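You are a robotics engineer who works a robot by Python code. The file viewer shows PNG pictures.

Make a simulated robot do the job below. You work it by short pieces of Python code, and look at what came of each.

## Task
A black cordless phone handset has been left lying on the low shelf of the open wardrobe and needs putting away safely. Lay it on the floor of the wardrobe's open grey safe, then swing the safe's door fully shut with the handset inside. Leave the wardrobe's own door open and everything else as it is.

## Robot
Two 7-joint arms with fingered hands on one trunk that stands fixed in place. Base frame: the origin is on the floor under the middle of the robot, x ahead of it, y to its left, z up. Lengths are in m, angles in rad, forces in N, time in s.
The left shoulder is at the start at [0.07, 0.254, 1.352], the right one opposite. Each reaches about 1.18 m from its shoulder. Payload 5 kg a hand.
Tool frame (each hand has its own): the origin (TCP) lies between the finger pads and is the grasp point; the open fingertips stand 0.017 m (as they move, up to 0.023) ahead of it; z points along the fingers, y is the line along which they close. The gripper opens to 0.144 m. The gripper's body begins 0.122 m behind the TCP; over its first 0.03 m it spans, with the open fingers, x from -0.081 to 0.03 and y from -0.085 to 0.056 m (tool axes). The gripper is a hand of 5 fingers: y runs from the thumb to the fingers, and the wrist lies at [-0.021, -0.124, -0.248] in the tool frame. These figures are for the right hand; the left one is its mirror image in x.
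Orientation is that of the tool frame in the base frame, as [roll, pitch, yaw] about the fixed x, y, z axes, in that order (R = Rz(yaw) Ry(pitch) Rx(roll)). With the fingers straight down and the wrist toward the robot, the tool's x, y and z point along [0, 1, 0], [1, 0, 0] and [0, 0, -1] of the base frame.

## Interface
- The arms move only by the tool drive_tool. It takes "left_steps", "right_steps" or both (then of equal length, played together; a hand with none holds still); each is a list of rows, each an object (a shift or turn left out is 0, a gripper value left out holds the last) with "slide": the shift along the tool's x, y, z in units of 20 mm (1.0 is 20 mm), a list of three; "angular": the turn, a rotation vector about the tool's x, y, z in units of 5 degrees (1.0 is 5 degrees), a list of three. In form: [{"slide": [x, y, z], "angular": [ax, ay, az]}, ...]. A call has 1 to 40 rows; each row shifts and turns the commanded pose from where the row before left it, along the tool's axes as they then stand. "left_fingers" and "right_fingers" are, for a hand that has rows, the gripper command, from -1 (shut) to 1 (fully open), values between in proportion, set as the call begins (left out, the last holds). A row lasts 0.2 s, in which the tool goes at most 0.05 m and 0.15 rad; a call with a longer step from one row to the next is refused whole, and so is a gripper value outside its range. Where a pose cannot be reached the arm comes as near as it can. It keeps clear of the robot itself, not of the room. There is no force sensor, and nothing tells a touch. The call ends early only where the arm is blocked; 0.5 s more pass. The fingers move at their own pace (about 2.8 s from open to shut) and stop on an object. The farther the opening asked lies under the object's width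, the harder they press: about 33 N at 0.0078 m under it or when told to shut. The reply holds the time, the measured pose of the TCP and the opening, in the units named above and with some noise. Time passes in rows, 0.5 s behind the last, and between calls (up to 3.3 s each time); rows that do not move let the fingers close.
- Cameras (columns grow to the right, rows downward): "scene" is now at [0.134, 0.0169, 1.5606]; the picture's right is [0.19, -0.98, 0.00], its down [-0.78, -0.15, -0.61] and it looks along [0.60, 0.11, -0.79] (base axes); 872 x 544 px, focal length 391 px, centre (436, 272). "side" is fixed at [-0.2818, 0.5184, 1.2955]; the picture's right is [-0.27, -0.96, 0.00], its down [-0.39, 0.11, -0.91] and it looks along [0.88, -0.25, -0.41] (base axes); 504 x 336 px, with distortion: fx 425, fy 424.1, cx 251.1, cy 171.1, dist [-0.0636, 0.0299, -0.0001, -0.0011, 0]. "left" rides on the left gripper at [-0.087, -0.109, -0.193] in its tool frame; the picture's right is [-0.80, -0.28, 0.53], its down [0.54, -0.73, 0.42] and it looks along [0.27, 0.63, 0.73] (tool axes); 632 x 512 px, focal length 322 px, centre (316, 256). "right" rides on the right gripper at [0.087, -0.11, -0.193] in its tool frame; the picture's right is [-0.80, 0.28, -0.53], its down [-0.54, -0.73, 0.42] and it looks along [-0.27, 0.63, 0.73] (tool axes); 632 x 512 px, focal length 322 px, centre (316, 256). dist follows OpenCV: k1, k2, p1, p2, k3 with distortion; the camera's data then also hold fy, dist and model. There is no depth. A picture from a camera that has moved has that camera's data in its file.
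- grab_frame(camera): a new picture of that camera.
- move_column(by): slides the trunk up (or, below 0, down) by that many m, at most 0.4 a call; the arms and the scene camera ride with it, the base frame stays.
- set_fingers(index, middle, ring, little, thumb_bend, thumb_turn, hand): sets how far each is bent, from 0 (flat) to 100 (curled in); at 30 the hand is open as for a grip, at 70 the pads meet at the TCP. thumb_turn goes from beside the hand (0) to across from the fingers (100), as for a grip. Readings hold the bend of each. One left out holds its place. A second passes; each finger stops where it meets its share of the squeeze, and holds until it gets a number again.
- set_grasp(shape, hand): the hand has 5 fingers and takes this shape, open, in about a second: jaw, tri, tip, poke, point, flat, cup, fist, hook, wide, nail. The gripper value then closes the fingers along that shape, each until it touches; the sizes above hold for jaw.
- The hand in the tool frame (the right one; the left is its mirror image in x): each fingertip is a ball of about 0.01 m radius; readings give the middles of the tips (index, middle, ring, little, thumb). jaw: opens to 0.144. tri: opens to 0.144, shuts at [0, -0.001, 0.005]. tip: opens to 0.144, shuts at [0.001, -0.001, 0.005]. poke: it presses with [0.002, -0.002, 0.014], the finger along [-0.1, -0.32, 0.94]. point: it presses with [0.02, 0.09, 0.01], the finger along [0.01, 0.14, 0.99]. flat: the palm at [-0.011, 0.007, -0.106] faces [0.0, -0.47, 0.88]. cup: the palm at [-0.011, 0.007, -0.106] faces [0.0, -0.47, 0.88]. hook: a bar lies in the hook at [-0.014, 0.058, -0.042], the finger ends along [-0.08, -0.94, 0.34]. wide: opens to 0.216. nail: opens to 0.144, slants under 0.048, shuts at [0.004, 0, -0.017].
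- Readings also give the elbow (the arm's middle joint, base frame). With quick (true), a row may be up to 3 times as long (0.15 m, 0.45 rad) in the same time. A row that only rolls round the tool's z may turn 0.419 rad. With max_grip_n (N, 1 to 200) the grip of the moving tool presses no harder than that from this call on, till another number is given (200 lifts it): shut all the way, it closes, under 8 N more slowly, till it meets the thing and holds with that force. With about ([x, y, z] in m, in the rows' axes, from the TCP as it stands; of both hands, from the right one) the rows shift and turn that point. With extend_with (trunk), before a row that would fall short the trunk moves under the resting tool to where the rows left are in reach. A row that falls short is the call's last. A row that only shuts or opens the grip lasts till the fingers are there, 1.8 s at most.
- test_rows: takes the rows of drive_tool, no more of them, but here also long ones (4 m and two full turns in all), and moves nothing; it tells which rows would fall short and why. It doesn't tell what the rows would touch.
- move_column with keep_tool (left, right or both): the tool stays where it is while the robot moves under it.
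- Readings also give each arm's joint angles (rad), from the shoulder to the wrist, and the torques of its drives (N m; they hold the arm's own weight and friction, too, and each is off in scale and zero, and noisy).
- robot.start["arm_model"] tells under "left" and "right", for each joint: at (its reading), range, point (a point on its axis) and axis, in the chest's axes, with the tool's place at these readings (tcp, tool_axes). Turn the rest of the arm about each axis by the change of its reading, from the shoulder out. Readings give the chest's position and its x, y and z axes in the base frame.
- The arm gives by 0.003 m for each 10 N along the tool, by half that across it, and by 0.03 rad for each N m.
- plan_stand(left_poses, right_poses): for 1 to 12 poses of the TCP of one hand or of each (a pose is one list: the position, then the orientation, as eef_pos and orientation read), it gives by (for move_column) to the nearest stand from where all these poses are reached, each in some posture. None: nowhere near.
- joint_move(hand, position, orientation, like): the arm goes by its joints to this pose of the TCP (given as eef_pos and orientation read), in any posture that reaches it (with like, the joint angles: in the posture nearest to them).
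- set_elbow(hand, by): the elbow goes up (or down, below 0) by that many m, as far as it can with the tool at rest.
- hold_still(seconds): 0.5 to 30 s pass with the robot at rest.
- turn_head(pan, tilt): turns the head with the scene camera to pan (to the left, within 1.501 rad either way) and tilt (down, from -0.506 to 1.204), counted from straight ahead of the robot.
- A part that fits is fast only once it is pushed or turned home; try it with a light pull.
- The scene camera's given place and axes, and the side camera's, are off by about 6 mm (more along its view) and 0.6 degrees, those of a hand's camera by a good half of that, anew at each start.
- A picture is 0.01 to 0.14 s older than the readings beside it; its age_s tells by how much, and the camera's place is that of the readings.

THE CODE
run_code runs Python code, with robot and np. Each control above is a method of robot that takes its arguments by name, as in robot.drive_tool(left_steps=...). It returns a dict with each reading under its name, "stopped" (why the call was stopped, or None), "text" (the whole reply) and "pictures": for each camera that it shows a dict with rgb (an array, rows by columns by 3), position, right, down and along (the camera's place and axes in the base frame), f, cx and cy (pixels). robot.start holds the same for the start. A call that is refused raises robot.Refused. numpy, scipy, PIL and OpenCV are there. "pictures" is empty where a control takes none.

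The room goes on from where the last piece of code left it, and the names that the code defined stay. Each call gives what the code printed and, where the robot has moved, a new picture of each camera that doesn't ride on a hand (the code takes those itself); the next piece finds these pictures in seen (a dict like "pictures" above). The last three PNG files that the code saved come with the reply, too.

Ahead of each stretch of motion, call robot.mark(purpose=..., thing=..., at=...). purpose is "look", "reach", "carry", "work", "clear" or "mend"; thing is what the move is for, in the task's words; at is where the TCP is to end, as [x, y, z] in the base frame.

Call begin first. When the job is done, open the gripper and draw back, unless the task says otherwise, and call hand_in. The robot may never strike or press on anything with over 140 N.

Request:
begin()

```text
The code runs in /workdir/runs/start0.
clock: 0.0
left_eef_pos: [0.4681, 0.5838, 1.2794]
left_orientation: [-3.14, 0.002, 1.571]
left_width: 0.1432
left_shape: jaw
left_bend: [30.0, 30.0, 30.0, 30.0, 30.0, 97.0]
left_fingertips: [[-0.0091, 0.0807, 0.005], [0.0164, 0.0823, 0.006], [0.0385, 0.0835, 0.0001], [0.061, 0.0799, -0.0259], [0.0004, -0.0825, 0.0034]]
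left_joint angles: [-0.106, 1.171, 0.913, 2.196, 1.4, -1.831, 0.304]
left_joint torques: [11.64, 33.94, 13.77, 1.1, -0.86, 1.82, 0.17]
left_elbow: [0.0754, 0.6978, 1.1918]
right_eef_pos: [0.7075, -0.2542, 1.2189]
right_orientation: [-3.139, 0.003, 1.569]
right_width: 0.1439
right_shape: jaw
right_bend: [30.0, 30.0, 30.0, 30.0, 30.0, 97.0]
right_fingertips: [[0.0086, 0.081, 0.005], [-0.0162, 0.0818, 0.0061], [-0.0391, 0.0833, -0.0009], [-0.0613, 0.0797, -0.0253], [0.0, -0.0822, 0.0021]]
right_joint angles: [0.916, 0.578, -0.391, 2.072, 0.709, -2.012, 0.644]
right_joint torques: [34.82, 8.82, 18.53, 5.59, -1.13, 2.07, -0.16]
right_elbow: [0.4052, -0.4979, 1.1341]
trunk travel left (down, up): [-0.45, 0.49]
chest position: [0.0046, 0.002, 1.3553]
chest axes: [[1.0, 0.0, -0.0042], [0.0, 1.0, -0.0014], [0.0042, 0.0014, 1.0]]
head pan, tilt: [0.187, 0.908]
at 0 s; pictures: scene, side
```

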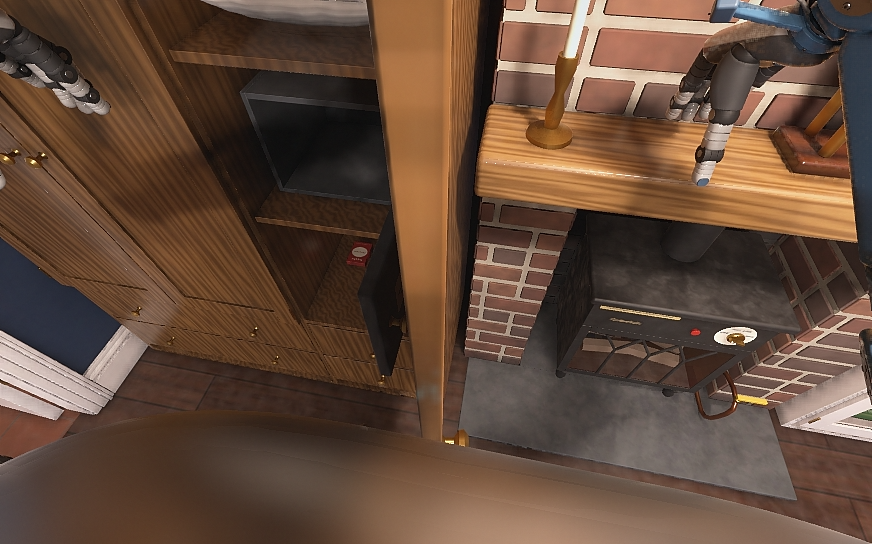

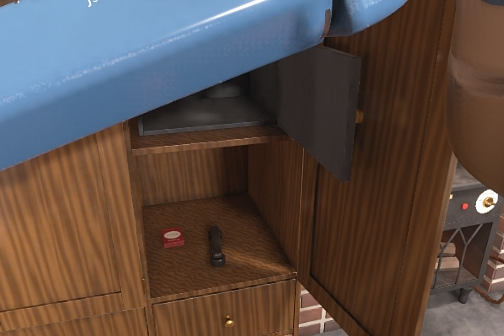

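```python
import numpy as np, cv2, json
from PIL import Image
S=robot.start
print(S.keys())
for k,p in S['pictures'].items():
    print(k,{a:b for a,b in p.items() if a!='rgb'})
print(S['arm_model'])
def sv(rgb,name,box=None,s=2,gamma=1.0):
    im=np.array(rgb)
    if gamma!=1: im=(255*(im/255.)**gamma).astype(np.uint8)
    im=Image.fromarray(im)
    if box: im=im.crop(box)
    im=im.resize((int(im.width*s),int(im.height*s)),Image.BICUBIC); im.save(name)
sv(S['pictures']['scene']['rgb'],'a.png',(150,0,490,460),3,0.7)
sv(S['pictures']['side']['rgb'],'b.png',(100,20,420,336),4,0.7)
```

```text
dict_keys(['stopped', 'text', 'clock', 'left_eef_pos', 'left_orientation', 'left_width', 'left_shape', 'left_bend', 'left_fingertips', 'left_joint angles', 'left_joint torques', 'left_elbow', 'right_eef_pos', 'right_orientation', 'right_width', 'right_shape', 'right_bend', 'right_fingertips', 'right_joint angles', 'right_joint torques', 'right_elbow', 'trunk travel left (down, up)', 'chest position', 'chest axes', 'head pan, tilt', 'pictures', 'arm_model'])
scene {'position': array([0.134 , 0.0169, 1.5606]), 'right': array([ 1.859e-01, -9.826e-01,  6.000e-04]), 'down': array([-0.7763, -0.1473, -0.6129]), 'along': array([ 0.6023,  0.1134, -0.7902]), 'f': 390.6, 'cx': 436.0, 'cy': 272.0, 'age_s': 0.047}
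right {'position': array([ 0.599 , -0.1644,  1.4117]), 'right': array([ 0.2843, -0.7956,  0.535 ]), 'down': array([-0.7258, -0.5431, -0.4221]), 'along': array([ 0.6264, -0.2683, -0.7319]), 'f': 322.3, 'cx': 316.0, 'cy': 256.0, 'age_s': 0.03}
left {'position': array([0.3586, 0.4971, 1.4736]), 'right': array([-0.2843, -0.7966, -0.5336]), 'down': array([-0.7261,  0.5423, -0.4228]), 'along': array([ 0.6261,  0.2673, -0.7325]), 'f': 322.3, 'cx': 316.0, 'cy': 256.0, 'age_s': 0.051}
side {'position': array([-0.2818,  0.5184,  1.2955]), 'right': array([-0.2741, -0.9617,  0.    ]), 'down': array([-0.394 ,  0.1123, -0.9122]), 'along': array([ 0.8773, -0.25  , -0.4097]), 'f': 425.0, 'cx': 251.1, 'cy': 171.1, 'fy': 424.1, 'dist': array([-0.0636,  0.0299, -0.0001, -0.0011,  0.    ]), 'model': 'radial', 'age_s': 0.051}
{'left': {'at': [-0.10559, 1.17059, 0.91281, 2.1965, 1.39923, -1.83102, 0.30386], 'range': [[-1.15192, 2.96706], [-0.40143, 2.56563], [-2.56563, 2.56563], [0.03491, 2.51327], [-2.86234, 2.86234], [-2.00713, 2.00713], [-3.00197, 3.00197]], 'point': [[0.0644, 0.1697, -0.003], [0.0644, 0.2518, -0.0029], [0.0588, 0.3812, -0.0572], [0.0699, 0.6939, -0.1604], [0.1624, 0.6863, -0.0521], [0.3317, 0.6009, 0.1723], [0.3651, 0.601, 0.1286]], 'axis': [[0.0, -1.0, -0.0014], [0.9949, 0.0002, -0.1013], [0.0395, -0.9215, 0.3863], [0.7301, -0.2374, -0.6408], [-0.5761, 0.2906, -0.764], [-0.2375, -0.9539, -0.1837], [-0.6076, -0.0017, 0.7943]], 'slides': [False, False, False, False, False, False, False], 'tcp': [0.4578, 0.5801, -0.0751], 'tool_axes': [[-0.0002, 1.0, 0.002], [1.0, 0.0002, 0.0072], [0.0072, 0.002, -1.0]]}, 'right': {'at': [0.9163, 0.57858, -0.39026, 2.07258, 0.70843, -2.01167, 0.64333], 'range': [[-1.15192, 2.96706], [-0.40143, 2.56563], [-2.56563, 2.56563], [0.03491, 2.51327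], [-2.86234, 2.86234], [-2.00713, 2.00713], [-3.00197, 3.00197]], 'point': [[0.0644, -0.1736, -0.0035], [0.0644, -0.2557, -0.0037], [0.1579, -0.3323, -0.0749], [0.4017, -0.5001, -0.2198], [0.4781, -0.4367, -0.1174], [0.5709, -0.2778, 0.1116], [0.6043, -0.2777, 0.0679]], 'axis': [[0.0, -1.0, -0.0014], [-0.6055, 0.0011, -0.7958], [0.6663, -0.5461, -0.5078], [-0.1721, -0.7752, 0.6078], [0.3156, 0.5411, 0.7795], [0.4764, -0.8008, 0.363], [0.6075, 0.0014, -0.7943]], 'slides': [False, False, False, False, False, False, False], 'tcp': [0.6969, -0.256, -0.1357], 'tool_axes': [[0.0, 1.0, 0.0018], [1.0, 0.0, 0.0072], [0.0072, 0.0018, -1.0]]}}
at 0 s; pictures: a.png, b.png
```

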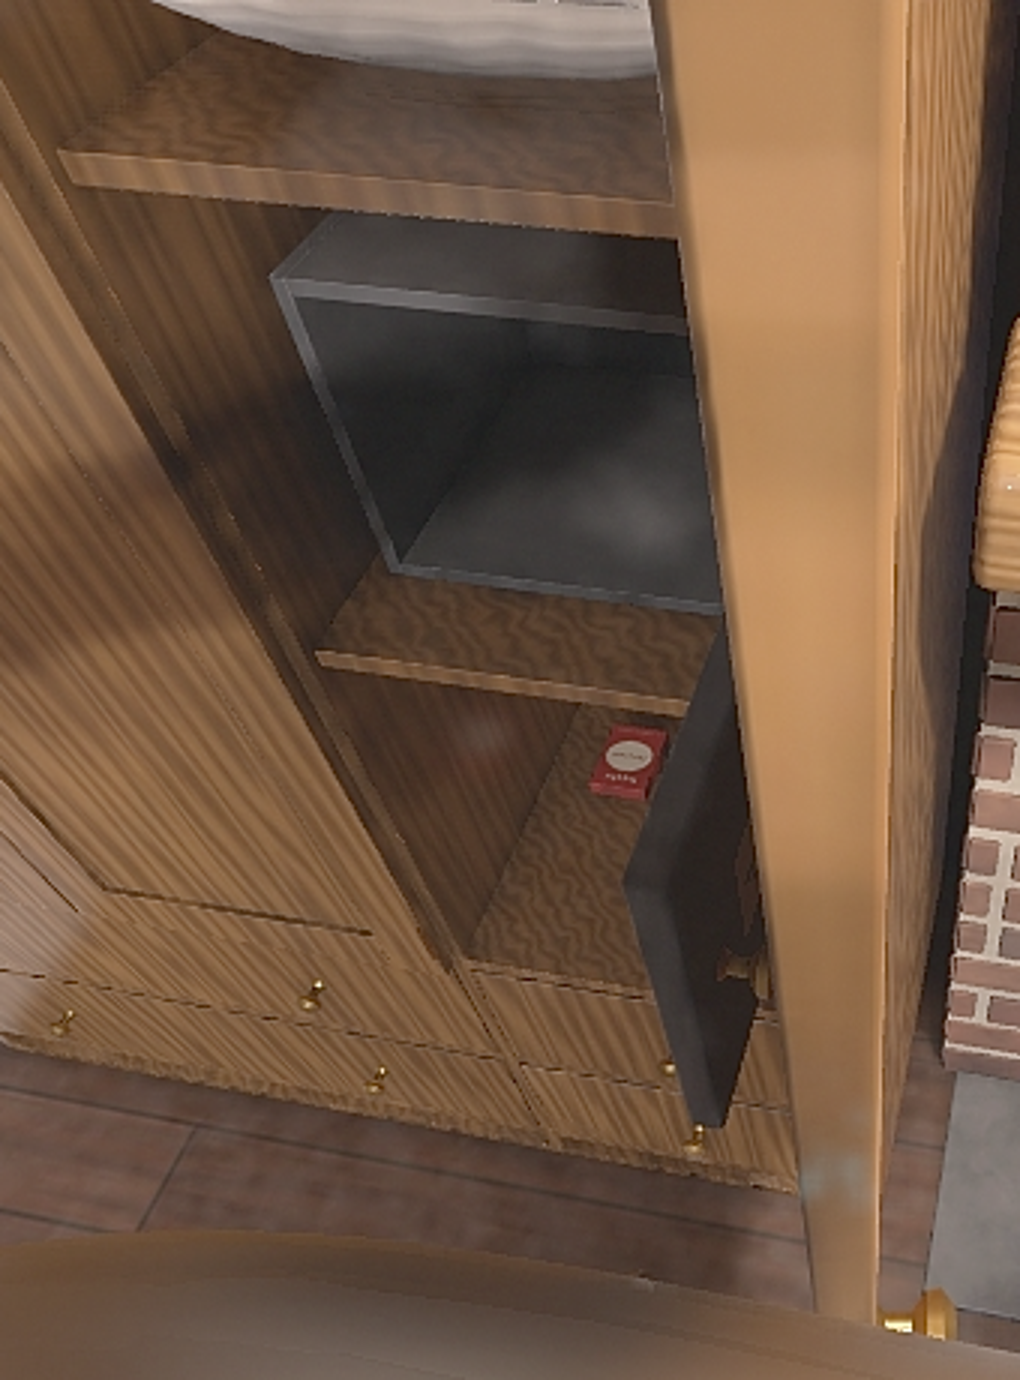

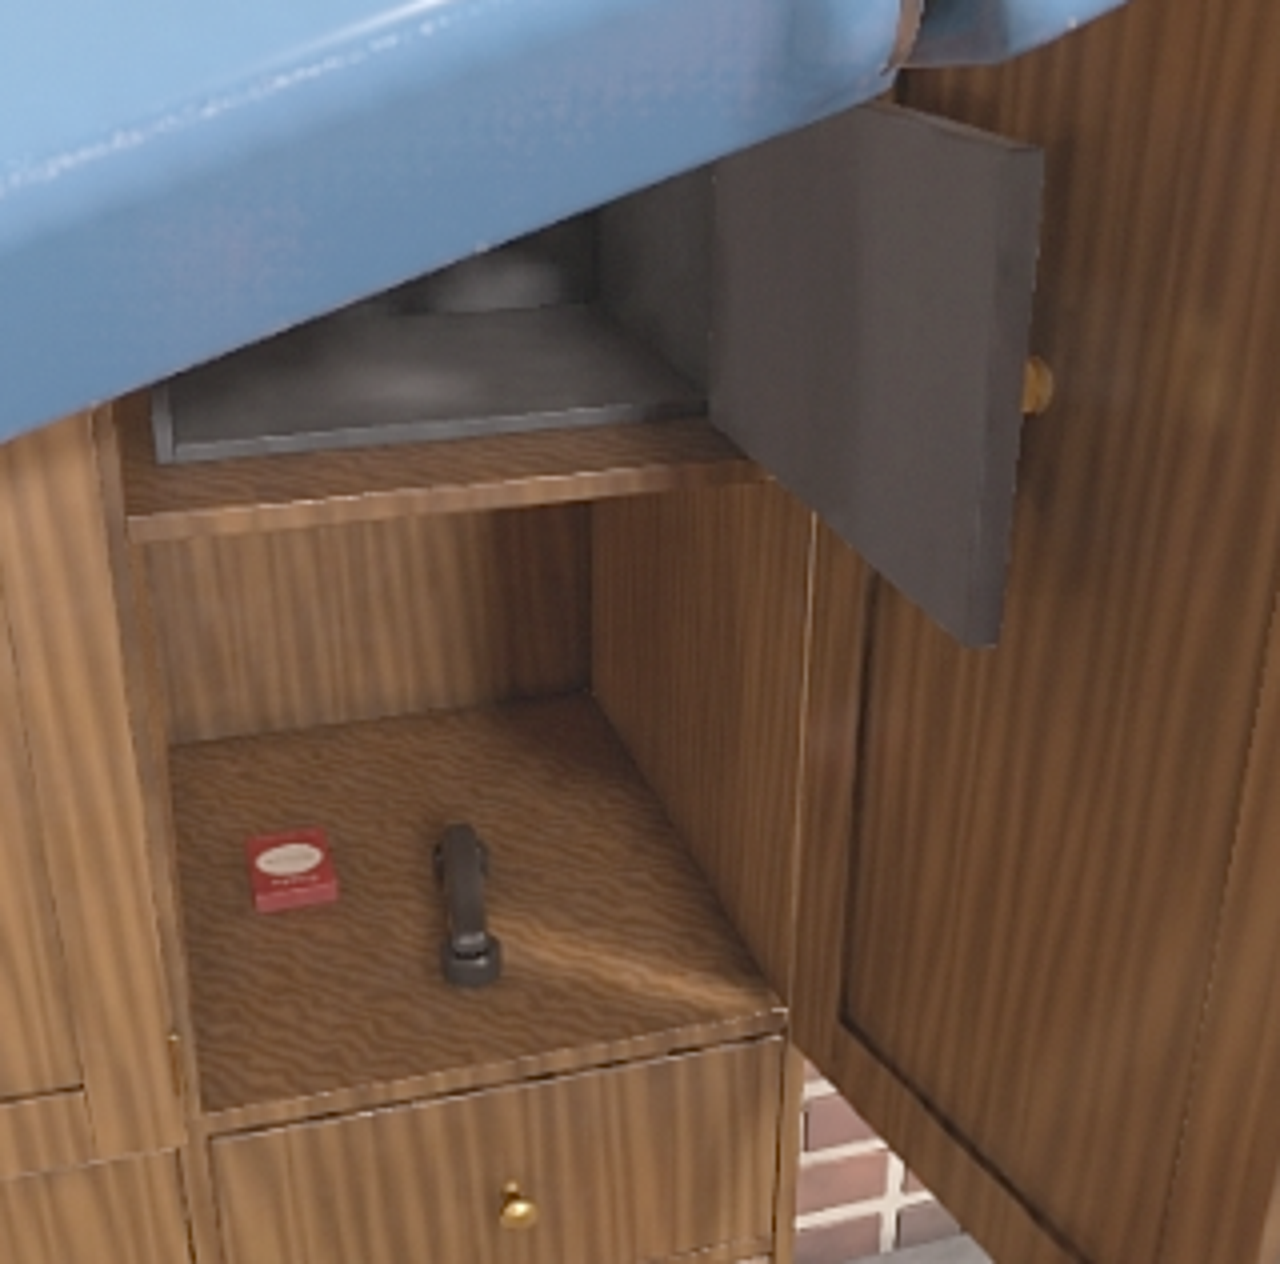

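```python
P0=S['pictures']
sv(P0['left']['rgb'],'a.png',None,2,0.8)
sv(P0['right']['rgb'],'b.png',None,2,0.8)
def ray(p,u,v):
    if 'dist' in p:
        K=np.array([[p['f'],0,p['cx']],[0,p.get('fy',p['f']),p['cy']],[0,0,1]])
        x,y=cv2.undistortPoints(np.array([[[u,v]]],float),K,np.array(p['dist']))[0,0]
    else:
        x,y=(u-p['cx'])/p['f'],(v-p['cy'])/p['f']
    d=np.array(p['along'])+x*np.array(p['right'])+y*np.array(p['down'])
    return np.array(p['position']),d/np.linalg.norm(d)
def proj(p,X):
    X=np.array(X,float)-p['position']
    x,y,z=X@p['right'],X@p['down'],X@p['along']
    x,y=x/z,y/z
    if 'dist' in p:
        k1,k2,p1,p2,k3=p['dist']; r2=x*x+y*y; s=1+k1*r2+k2*r2*r2
        x,y=x*s+2*p1*x*y+p2*(r2+2*x*x),y*s+p1*(r2+2*y*y)+2*p2*x*y
    return np.array([p['cx']+p['f']*x,p['cy']+p.get('fy',p['f'])*y]).T
def tri(*obs):
    A=np.zeros((3,3));b=np.zeros(3);rs=[]
    for p,u,v in obs:
        o,d=ray(p,u,v);M=np.eye(3)-np.outer(d,d);A+=M;b+=M@o;rs.append((o,M))
    X=np.linalg.solve(A,b)
    return X.round(4),[round(np.linalg.norm(M@(X-o)),4) for o,M in rs]
def onp(p,u,v,ax,val):
    o,d=ray(p,u,v);return (o+d*(val-o[ax])/d[ax]).round(4)
sc=lambda u,v:(P0['scene'],150+u/3,v/3)
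sd=lambda u,v:(P0['side'],100+u/4,20+v/4)
for n,a,b in [('safe bl',(393,574),(160,463)),('shelf fl top',(317,652),(127,518)),('card oval',(629,755),(289,858)),('low fl',(467,958),(203,1113)),('door top in',(624,880),(1008,150)),('door top out',(662,888),(1043,150)),('door bot in',(697,1125),(965,646)),('door bot out',(722,1127),(997,646)),('knob',(668,1069),(518,1210))]:
    print(n,tri(sc(*a),sd(*b)))
```

```text
safe bl (array([0.7755, 0.5127, 0.9393]), [np.float64(0.0031), np.float64(0.0031)])
shelf fl top (array([0.6857, 0.5348, 0.9367]), [np.float64(0.0019), np.float64(0.0019)])
card oval (array([0.965 , 0.4439, 0.5158]), [np.float64(0.0047), np.float64(0.0047)])
low fl (array([0.6809, 0.5352, 0.4967]), [np.float64(0.0028), np.float64(0.0028)])
door top in (array([0.3744, 0.1549, 1.1798]), [np.float64(0.0016), np.float64(0.0016)])
door top out (array([0.3734, 0.139 , 1.1795]), [np.float64(0.0019), np.float64(0.0019)])
door bot in (array([0.3743, 0.1522, 0.9453]), [np.float64(0.0002), np.float64(0.0002)])
door bot out (array([0.3746, 0.1369, 0.9443]), [np.float64(0.0023), np.float64(0.0023)])
knob (array([0.6479, 0.3219, 0.3833]), [np.float64(0.0031), np.float64(0.0031)])
at 0 s; pictures: a.png, b.png
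```

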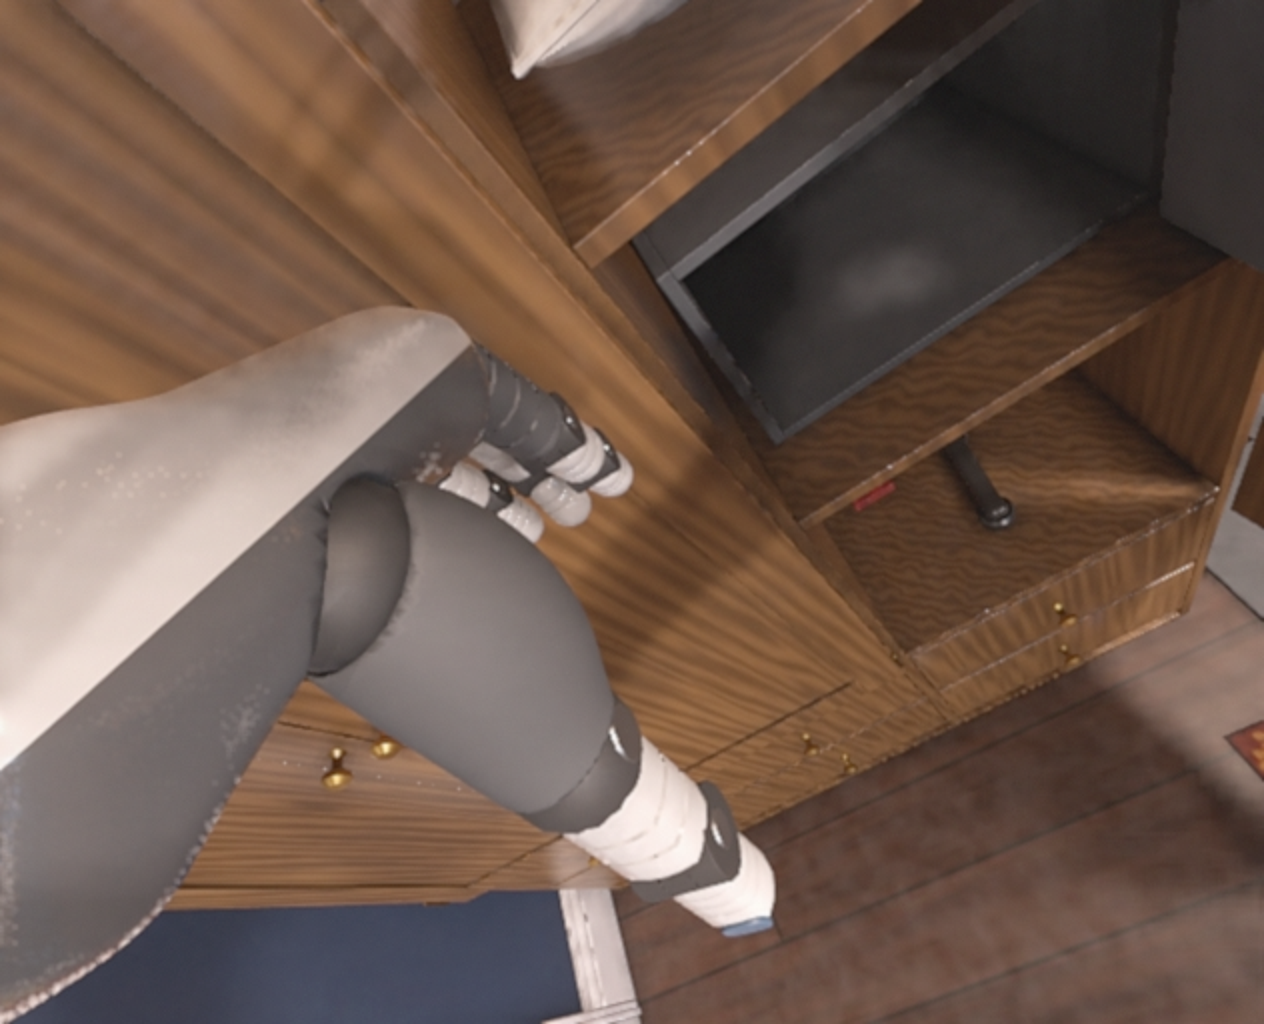

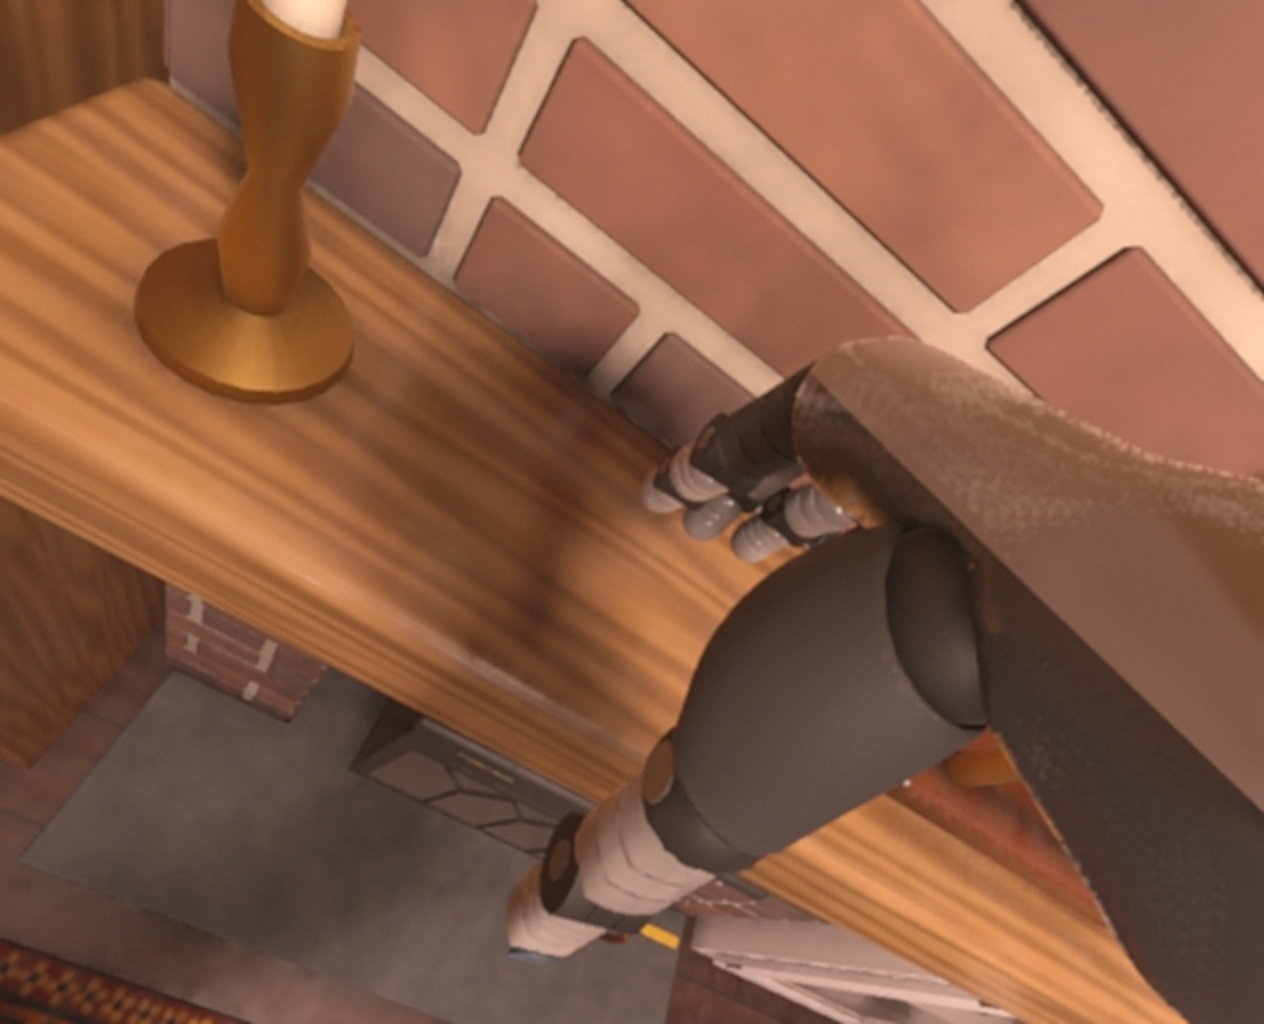

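```python
lf=lambda u,v:(P0['left'],u/2,v/2)
print('safe bl',tri(sc(393,574),sd(160,463),lf(778,443)))
print('safe tl',tri(sc(271,277),lf(657,280)))
print('safe tl in',tri(sc(293,297),lf(679,281)))
print('safe bl in',tri(sc(402,565),sd(175,447),lf(783,431)))
print('shelf fl',tri(sc(317,652),sd(127,518),lf(803,521)))
print('upper shelf fl top',tri(sc(60,150),lf(574,247)))
print('upper shelf fl bot',tri(sc(75,184),lf(592,267)))
print('low fl',tri(sc(467,958),sd(203,1113),lf(908,653)))
print('low fr',tri(sd(785,1010),lf(1217,487)))
print('knob',tri(sc(668,1069),sd(518,1210),lf(1066,616)))
print('safe back right floor',tri(sd(590,303),lf(930,88)))
print('safe front right floor',tri(sd(708,402),lf(1152,190)))
print('door hinge bottom',tri(sd(712,422),lf(1162,215)))
print('handset near cup',tri(sd(472,965),lf(997,514)))
print('low back right',onp(*sd(592,692),2,0.497))
for n,uv in [('near cup bottom front',(472,987)),('near cup l',(443,972)),('near cup r',(500,970)),('far cup l',(436,868)),('far cup r',(488,866))]:
    print(n,onp(*sd(*uv),2,0.497))
print('safe back left floor',onp(*sc(527,370),2,0.95))
print('safe door knob',tri(sd(1040,385),sc(760,975)))
print('wardrobe door knob?', ray(*sc(930,1315)))
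sv(P0['left']['rgb'],'a.png',(400,170,632,350),5,0.7)
sv(P0['side']['rgb'],'b.png',(190,215,250,275),16,0.7)
sv(P0['side']['rgb'],'c.png',None,2.5,0.7)
```

```text
safe bl (array([0.78  , 0.5146, 0.9377]), [np.float64(0.0026), np.float64(0.0046), np.float64(0.0026)])
safe tl (array([0.7784, 0.517 , 1.1839]), [np.float64(0.0015), np.float64(0.0015)])
safe tl in (array([0.775 , 0.5044, 1.1737]), [np.float64(0.0014), np.float64(0.0014)])
safe bl in (array([0.7815, 0.5041, 0.9473]), [np.float64(0.0029), np.float64(0.0046), np.float64(0.0026)])
shelf fl (array([0.6876, 0.5355, 0.9361]), [np.float64(0.0017), np.float64(0.0024), np.float64(0.0011)])
upper shelf fl top (array([0.6855, 0.5372, 1.2962]), [np.float64(0.0015), np.float64(0.0015)])
upper shelf fl bot (array([0.6837, 0.5365, 1.2808]), [np.float64(0.002), np.float64(0.002)])
low fl (array([0.6803, 0.5364, 0.4965]), [np.float64(0.0027), np.float64(0.0035), np.float64(0.0026)])
low fr (array([0.6835, 0.1036, 0.4893]), [np.float64(0.0025), np.float64(0.0025)])
knob (array([0.6555, 0.3233, 0.3752]), [np.float64(0.0036), np.float64(0.0055), np.float64(0.0042)])
safe back right floor (array([1.1129, 0.1379, 0.9308]), [np.float64(0.0042), np.float64(0.0042)])
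safe front right floor (array([0.7807, 0.1397, 0.9442]), [np.float64(0.0017), np.float64(0.0017)])
door hinge bottom (array([0.7587, 0.1461, 0.9362]), [np.float64(0.0002), np.float64(0.0002)])
handset near cup (array([0.7951, 0.3221, 0.4966]), [np.float64(0.0032), np.float64(0.0032)])
low back right [1.2196 0.1038 0.497 ]
near cup bottom front [0.7673 0.3247 0.497 ]
near cup l [0.7921 0.3424 0.497 ]
near cup r [0.7826 0.2993 0.497 ]
far cup l [0.9385 0.32   0.497 ]
far cup r [0.9295 0.2766 0.497 ]
safe back left floor [1.0604 0.5069 0.95  ]
safe door knob (array([0.4035, 0.1132, 1.0656]), [np.float64(0.0041), np.float64(0.0041)])
wardrobe door knob? (array([0.134 , 0.0169, 1.5606]), array([ 0.26008095, -0.00891099, -0.9655457 ]))
at 0 s; pictures: a.png, b.png, c.png
```

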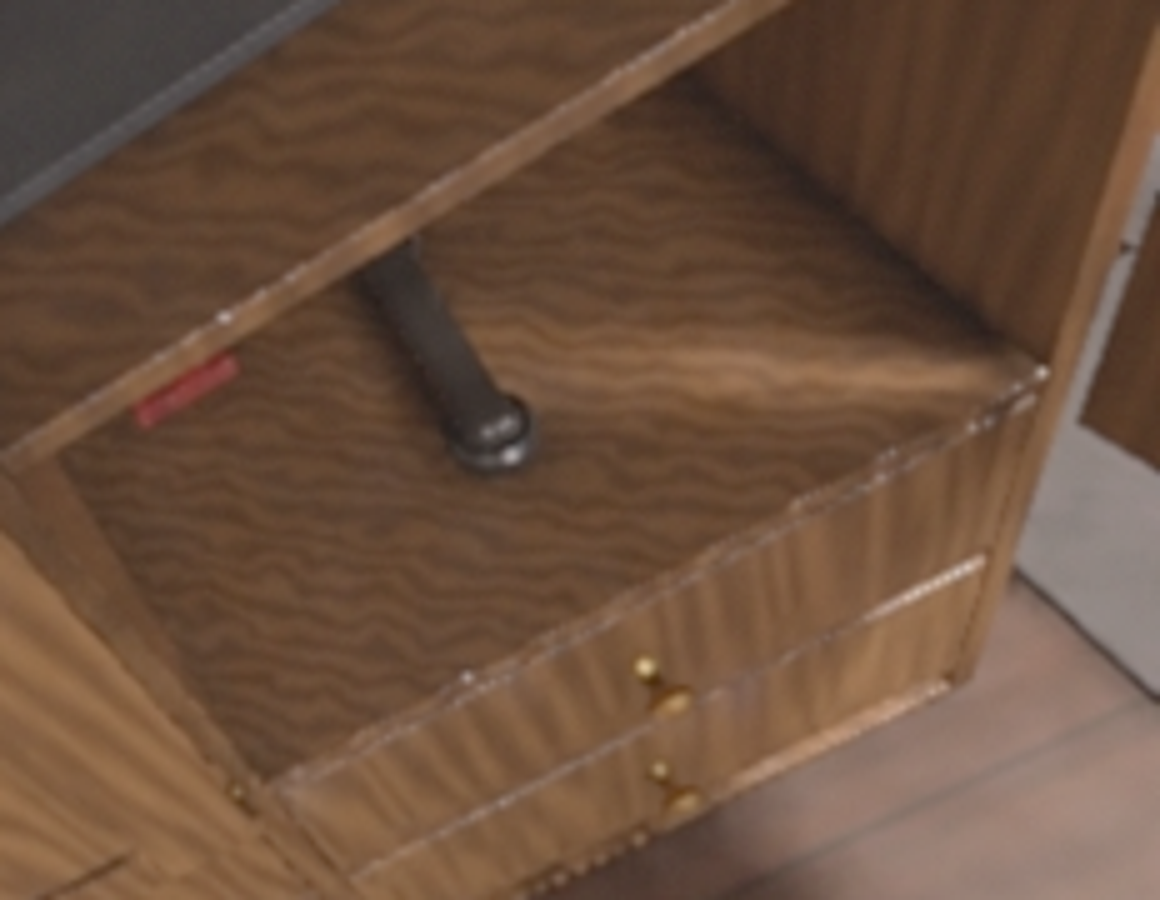

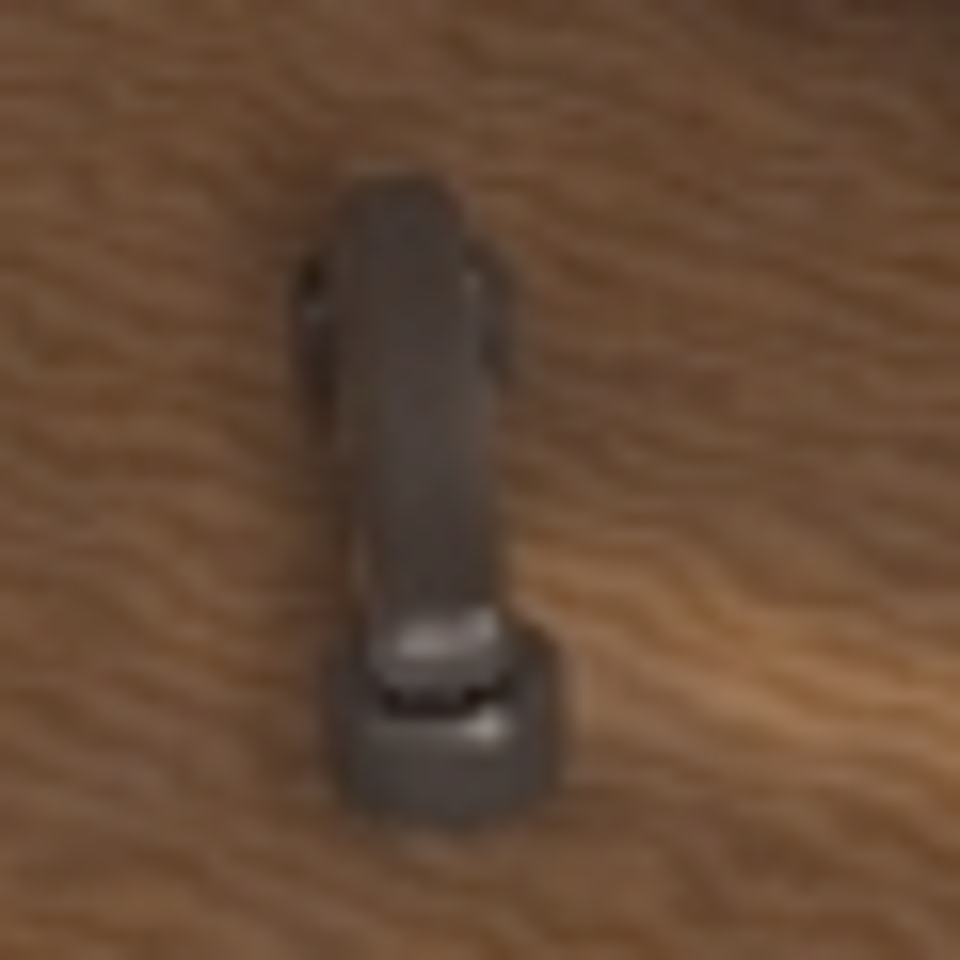

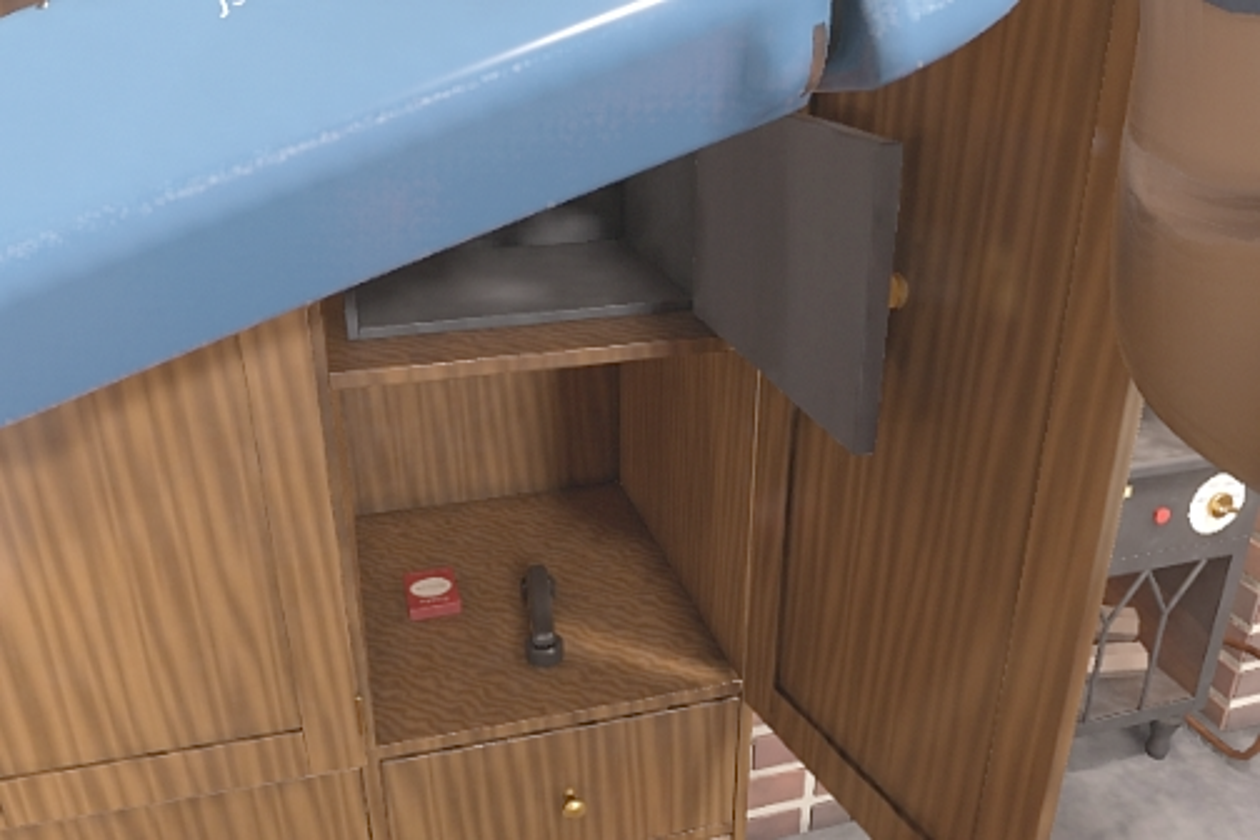

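```python
rt=lambda u,v:(P0['right'],u/2,v/2)
sv(P0['scene']['rgb'],'a.png',(360,0,872,460),2.5,0.8)
print('candle base centre',tri((P0['scene'],549,133),rt(245,315)))
print('mantel back-left',tri((P0['scene'],491,104),rt(150,78)))
print('hearth corner',tri((P0['scene'],466,357),rt(172,672)))
# wardrobe door: vertical edges -> intersect azimuths
def az_int(a,b):
    (o1,d1),(o2,d2)=a,b
    t=np.linalg.solve(np.array([d1[:2],-d2[:2]]).T,(o2-o1)[:2]); return (o1+t[0]*d1).round(3),(o2+t[1]*d2).round(3)
print('door inner edge',az_int(ray(P0['scene'],385,150),ray(P0['side'],1110/2.5,300/2.5)), az_int(ray(P0['scene'],420,420),ray(P0['side'],1040/2.5,800/2.5)))
print('door outer edge',az_int(ray(P0['scene'],448,150),ray(P0['side'],1062/2.5,800/2.5)))
for u,v in [(367,0),(385,150),(408,330),(421,430),(453,0),(448,150),(443,330),(441,430)]:
    o,d=ray(P0['scene'],u,v); print(u,v,np.degrees(np.arctan2(d[1],d[0])).round(1))
print('door bottom edge',onp(*sd(800,1050),2,0.47),onp(*sd(1000,1260),2,0.47))
for u,v in [(1040,800),(1062,800),(1085,600),(1108,600),(1120,200)]:
    o,d=ray(P0['side'],u/2.5,v/2.5); print(u,v,np.degrees(np.arctan2(d[1],d[0])).round(1))
```

```text
candle base centre (array([ 0.7793, -0.0647,  1.1652]), [np.float64(0.0005), np.float64(0.0005)])
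mantel back-left (array([0.8732, 0.046 , 1.1553]), [np.float64(0.0009), np.float64(0.0009)])
hearth corner (array([0.8767, 0.0248, 0.0262]), [np.float64(0.0021), np.float64(0.0021)])
door inner edge (array([0.242, 0.055, 1.481]), array([0.242, 0.055, 1.1  ])) (array([0.222, 0.046, 1.261]), array([0.222, 0.046, 0.706]))
door outer edge (array([0.217, 0.029, 1.502]), array([0.217, 0.029, 0.706]))
367 0 19.3
385 150 19.3
408 330 18.9
421 430 18.0
453 0 8.6
448 150 8.6
443 330 8.6
441 430 8.1
door bottom edge [0.659  0.0976 0.47  ] [0.4271 0.0523 0.47  ]
1040 800 -43.2
1062 800 -44.4
1085 600 -43.2
1108 600 -44.4
1120 200 -41.1
at 0 s; pictures: a.png
```

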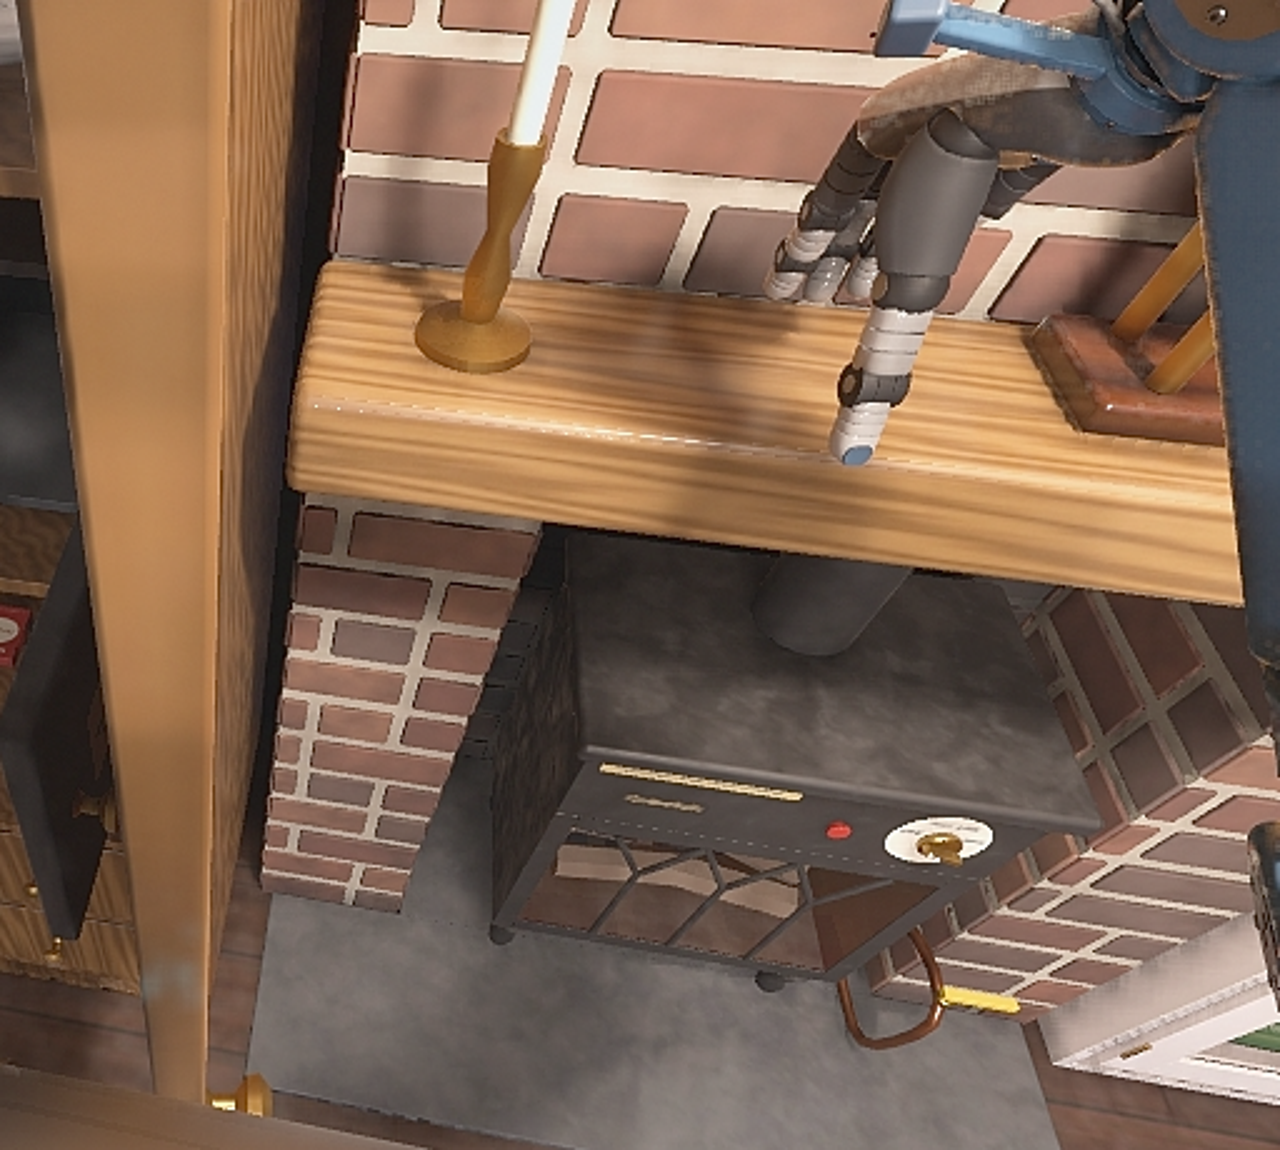

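```python
from scipy.spatial.transform import Rotation as Rot, Slerp
from scipy.optimize import least_squares
AM=S['arm_model']
def fk(side,q,chest):
    m=AM[side]; R=np.eye(3); t=np.zeros(3); pts=[]
    for i in range(7):
        p=np.array(m['point'][i]); a=np.array(m['axis'][i]); a=a/np.linalg.norm(a)
        pts.append(R@p+t)
        Ri=Rot.from_rotvec(a*(q[i]-m['at'][i])).as_matrix()
        t=R@(p-Ri@p)+t; R=R@Ri
    C=np.array(S['chest axes']).T
    tcp=R@np.array(m['tcp'])+t; T=R@np.array(m['tool_axes']).T
    return C@tcp+chest, C@T, np.array(pts)@C.T+chest
ch0=np.array(S['chest position'])
print(fk('left',S['left_joint angles'],ch0))
def ik(side,pos,R,chest,q0,w=0.02):
    lo,hi=np.array(AM[side]['range']).T
    def f(q):
        p,T,_=fk(side,q,chest)
        return np.r_[(p-pos)*5,Rot.from_matrix(T@R.T).as_rotvec(),w*(q-q0)]
    r=least_squares(f,np.clip(q0,lo+1e-3,hi-1e-3),bounds=(lo,hi))
    return r.x,np.linalg.norm(r.fun[:3])/5,np.linalg.norm(r.fun[3:6])
def RA(pitch,yaw,roll=0):
    th=np.radians(pitch)
    R=np.array([[np.sin(th),0,np.cos(th)],[0,-1,0],[np.cos(th),0,-np.sin(th)]]).T
    return Rot.from_euler('z',yaw,degrees=True).as_matrix()@Rot.from_euler('x',roll,degrees=True).as_matrix()@R
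def eul(R): return Rot.from_matrix(R).as_euler('xyz')
def Rof(e): return Rot.from_euler('xyz',e).as_matrix()
np.set_printoptions(precision=3,suppress=True,linewidth=160)
q=np.array(S['right_joint angles']);Rr=Rof(S['right_orientation'])
for dz in np.arange(0,-0.31,-0.03):
    q,e1,e2=ik('right',np.array(S['right_eef_pos']),Rr,ch0+[0,0,dz],q)
    print(round(dz,2),q,round(e1,4),round(e2,4),fk('right',q,ch0+[0,0,dz])[2][3])
poses=[list(np.r_[0.855,0.311,0.53,eul(RA(35,-9))]),list(np.r_[0.90,0.31,0.985,eul(RA(35,20))]),list(np.r_[0.42,0.19,1.15,eul(RA(90,0))])]
r=robot.plan_stand(left_poses=poses);print(r['text'])
```

```text
(array([0.46204305, 0.58200038, 1.27749012]), array([[-6.47974892e-05,  1.00003178e+00,  2.44218916e-03],
       [ 1.00000299e+00,  8.47921151e-05,  1.15982973e-04],
       [ 1.17248713e-04,  2.44179588e-03, -1.00003473e+00]]), array([[0.0689874 , 0.1716958 , 1.35179194],
       [0.06898781, 0.25379594, 1.351777  ],
       [0.06314304, 0.38314236, 1.29737448],
       [0.07377579, 0.69574126, 1.19381747],
       [0.16677148, 0.68832002, 1.3017063 ],
       [0.33712312, 0.60328248, 1.52545009],
       [0.37031512, 0.60329589, 1.48159113]]))
0.0 [ 0.933  0.578 -0.404  2.05   0.71  -2.007  0.641] 0.0 0.0 [ 0.409 -0.498  1.14 ]
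-0.03 [ 1.021  0.617 -0.456  2.03   0.788 -2.007  0.69 ] 0.0 0.0001 [ 0.419 -0.512  1.145]
-0.06 [ 1.109  0.647 -0.505  2.005  0.859 -2.007  0.727] 0.0 0.0001 [ 0.426 -0.522  1.148]
-0.09 [ 1.197  0.668 -0.552  1.976  0.922 -2.007  0.755] 0.0 0.0001 [ 0.432 -0.529  1.151]
-0.12 [ 1.282  0.683 -0.597  1.943  0.979 -2.007  0.774] 0.0 0.0001 [ 0.437 -0.534  1.153]
-0.15 [ 1.366  0.693 -0.64   1.905  1.03  -2.007  0.787] 0.0 0.0001 [ 0.44  -0.537  1.153]
-0.18 [ 1.449  0.698 -0.682  1.863  1.077 -2.007  0.793] 0.0 0.0001 [ 0.442 -0.538  1.153]
-0.21 [ 1.529  0.699 -0.723  1.817  1.119 -2.007  0.794] 0.0 0.0001 [ 0.443 -0.537  1.152]
-0.24 [ 1.608  0.695 -0.763  1.766  1.156 -2.007  0.789] 0.0 0.0001 [ 0.443 -0.535  1.151]
-0.27 [ 1.684  0.688 -0.802  1.712  1.19  -2.007  0.78 ] 0.0 0.0001 [ 0.441 -0.531  1.149]
-0.3 [ 1.758  0.677 -0.84   1.653  1.22  -2.007  0.766] 0.0 0.0001 [ 0.439 -0.526  1.146]
by: -0.4
at 0 s; pictures: scene, side
```

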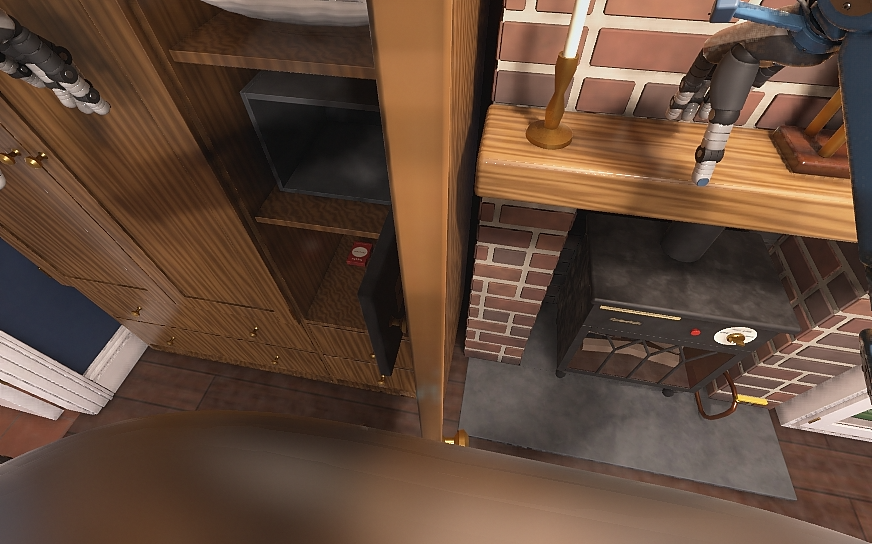

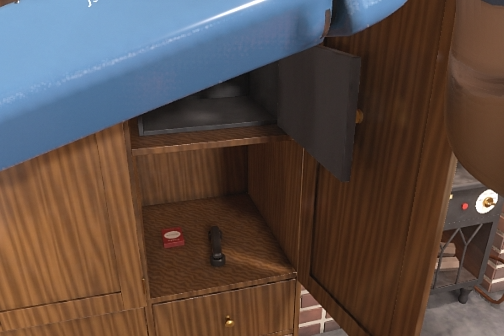

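```python
for p in poses: print(np.array(p),robot.plan_stand(left_poses=[p])['text'])
rng=np.random.default_rng(0)
lo,hi=np.array(AM['left']['range']).T
qL=np.array(S['left_joint angles'])
for dz in (-0.15,-0.25,-0.35):
  for p in poses:
    q,e1,e2=ik('left',np.array(p[:3]),Rof(p[3:]),ch0+[0,0,dz],qL)
    pts=fk('left',q,ch0+[0,0,dz])[2]
    print(dz,q,round(e1,4),round(e2,4),'elb',pts[3],'wr',pts[5])
```

```text
[ 0.855  0.311  0.53   3.142 -0.96  -0.157] by: -0.4
[ 0.9    0.31   0.985  3.142 -0.96   0.349] by: 0.0
[0.42  0.19  1.15  3.142 0.    0.   ] by: 0.0
-0.15 [ 0.397  0.224  0.126  0.977  1.275 -1.106 -2.689] 0.0003 0.0021 elb [0.277 0.362 0.795] wr [0.686 0.463 0.69 ]
-0.15 [ 0.663  0.567 -0.293  1.783  0.755 -1.115 -1.119] 0.0001 0.0005 elb [0.342 0.497 0.907] wr [0.678 0.361 1.145]
-0.15 [ 0.978  0.581 -0.156  2.32   1.949 -2.007  0.017] 0.0001 0.0007 elb [0.415 0.506 1.01 ] wr [0.441 0.315 1.398]
-0.25 [ 0.356  0.307  0.042  1.254  1.275 -1.132 -2.414] 0.0002 0.0017 elb [0.257 0.397 0.696] wr [0.686 0.463 0.69 ]
-0.25 [ 0.823  0.563 -0.286  1.786  0.795 -1.269 -1.082] 0.0001 0.0005 elb [0.386 0.495 0.854] wr [0.678 0.361 1.145]
-0.25 [ 1.246  0.578 -0.222  2.18   2.073 -2.007  0.117] 0.0001 0.0009 elb [0.456 0.503 1.008] wr [0.441 0.315 1.398]
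-0.35 [ 0.375  0.387 -0.001  1.445  1.269 -1.177 -2.188] 0.0002 0.0014 elb [0.261 0.43  0.611] wr [0.686 0.463 0.69 ]
-0.35 [ 1.004  0.541 -0.288  1.741  0.831 -1.407 -1.063] 0.0001 0.0006 elb [0.43  0.486 0.812] wr [0.678 0.362 1.145]
-0.35 [ 1.501  0.577 -0.313  1.998  2.157 -2.007  0.147] 0.0001 0.0011 elb [0.469 0.5   1.007] wr [0.441 0.315 1.398]
at 0 s; pictures: scene, side
```

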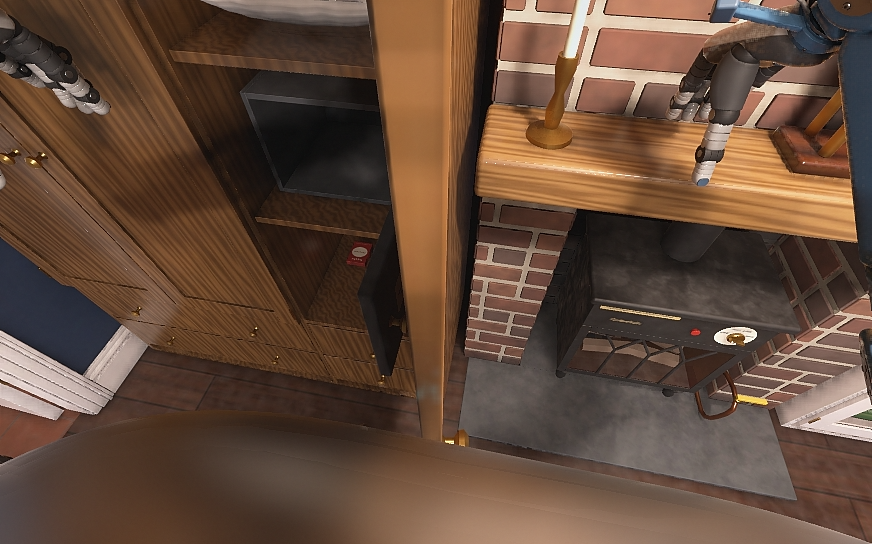

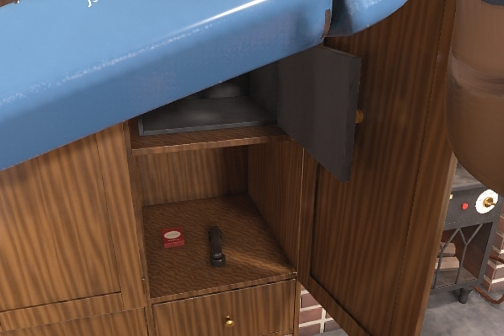

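```python
from scipy.interpolate import CubicSpline, PchipInterpolator
def rows_from(p0,R0,poses):
    rows=[];p,R=np.array(p0,float),R0
    for pn,Rn in poses:
        rows.append({'slide':[float(v) for v in R.T@(np.array(pn)-p)/0.02],'angular':[float(v) for v in Rot.from_matrix(R.T@Rn).as_rotvec()/np.radians(5)]})
        p,R=np.array(pn,float),Rn
    return rows
def path(p0,R0,wps,v=0.035,w=0.11,ease=True):
    P=np.array([p0]+[a for a,b in wps],float); Rs=Rot.from_matrix([R0]+[b for a,b in wps])
    seg=[max(np.linalg.norm(P[i+1]-P[i])/v,(Rs[i].inv()*Rs[i+1]).magnitude()/w,1e-3) for i in range(len(P)-1)]
    s=np.r_[0,np.cumsum(seg)]
    f=PchipInterpolator(s,P) if len(P)>2 else (lambda t:P[0]+(P[1]-P[0])*t/s[-1])
    sl=Slerp(s,Rs)
    n=int(np.ceil(s[-1]))+(2 if ease else 0)
    wt=np.ones(n)
    if ease and n>=4: wt[0]=wt[-1]=0.35; wt[1]=wt[-2]=0.75
    ts=np.cumsum(wt)/wt.sum()*s[-1]; ts[-1]=s[-1]
    return [(np.array(f(t)),sl(min(t,s[-1])).as_matrix()) for t in ts]
def cur(r,side='left'): return np.array(r[side+'_eef_pos']),Rof(r[side+'_orientation'])
def chk(rows):
    return len(rows),round(max(np.linalg.norm(r['slide']) for r in rows)*0.02,4),round(max(np.linalg.norm(r['angular']) for r in rows)*np.radians(5),3)
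p0,R0=cur(S)
ps=path(p0,R0,[(np.array([0.60,0.38,0.72]),RA(40,-5)),(np.array([0.74,0.33,0.60]),RA(35,-9)),(np.array([0.855,0.311,0.53]),RA(35,-9))])
rows=rows_from(p0,R0,ps);print(chk(rows))
print(robot.test_rows(left_steps=rows)['text'])
```

```text
(29, np.float64(0.0399), np.float64(0.103))
left hand would fall short: row 28, 29 (row 28: the arm is stretched; short by 0.016 m and 0.0 rad; the last pose is in reach with the trunk moved by -0.15 m; with extend_with the robot looks for a place from which the rows are in reach)
left fingertips at the last pose, as now bent (base frame): [[0.841, 0.231, 0.519], [0.856, 0.228, 0.539], [0.864, 0.226, 0.561], [0.856, 0.23, 0.594], [0.871, 0.393, 0.528]]
at 0 s; pictures: scene, side
```

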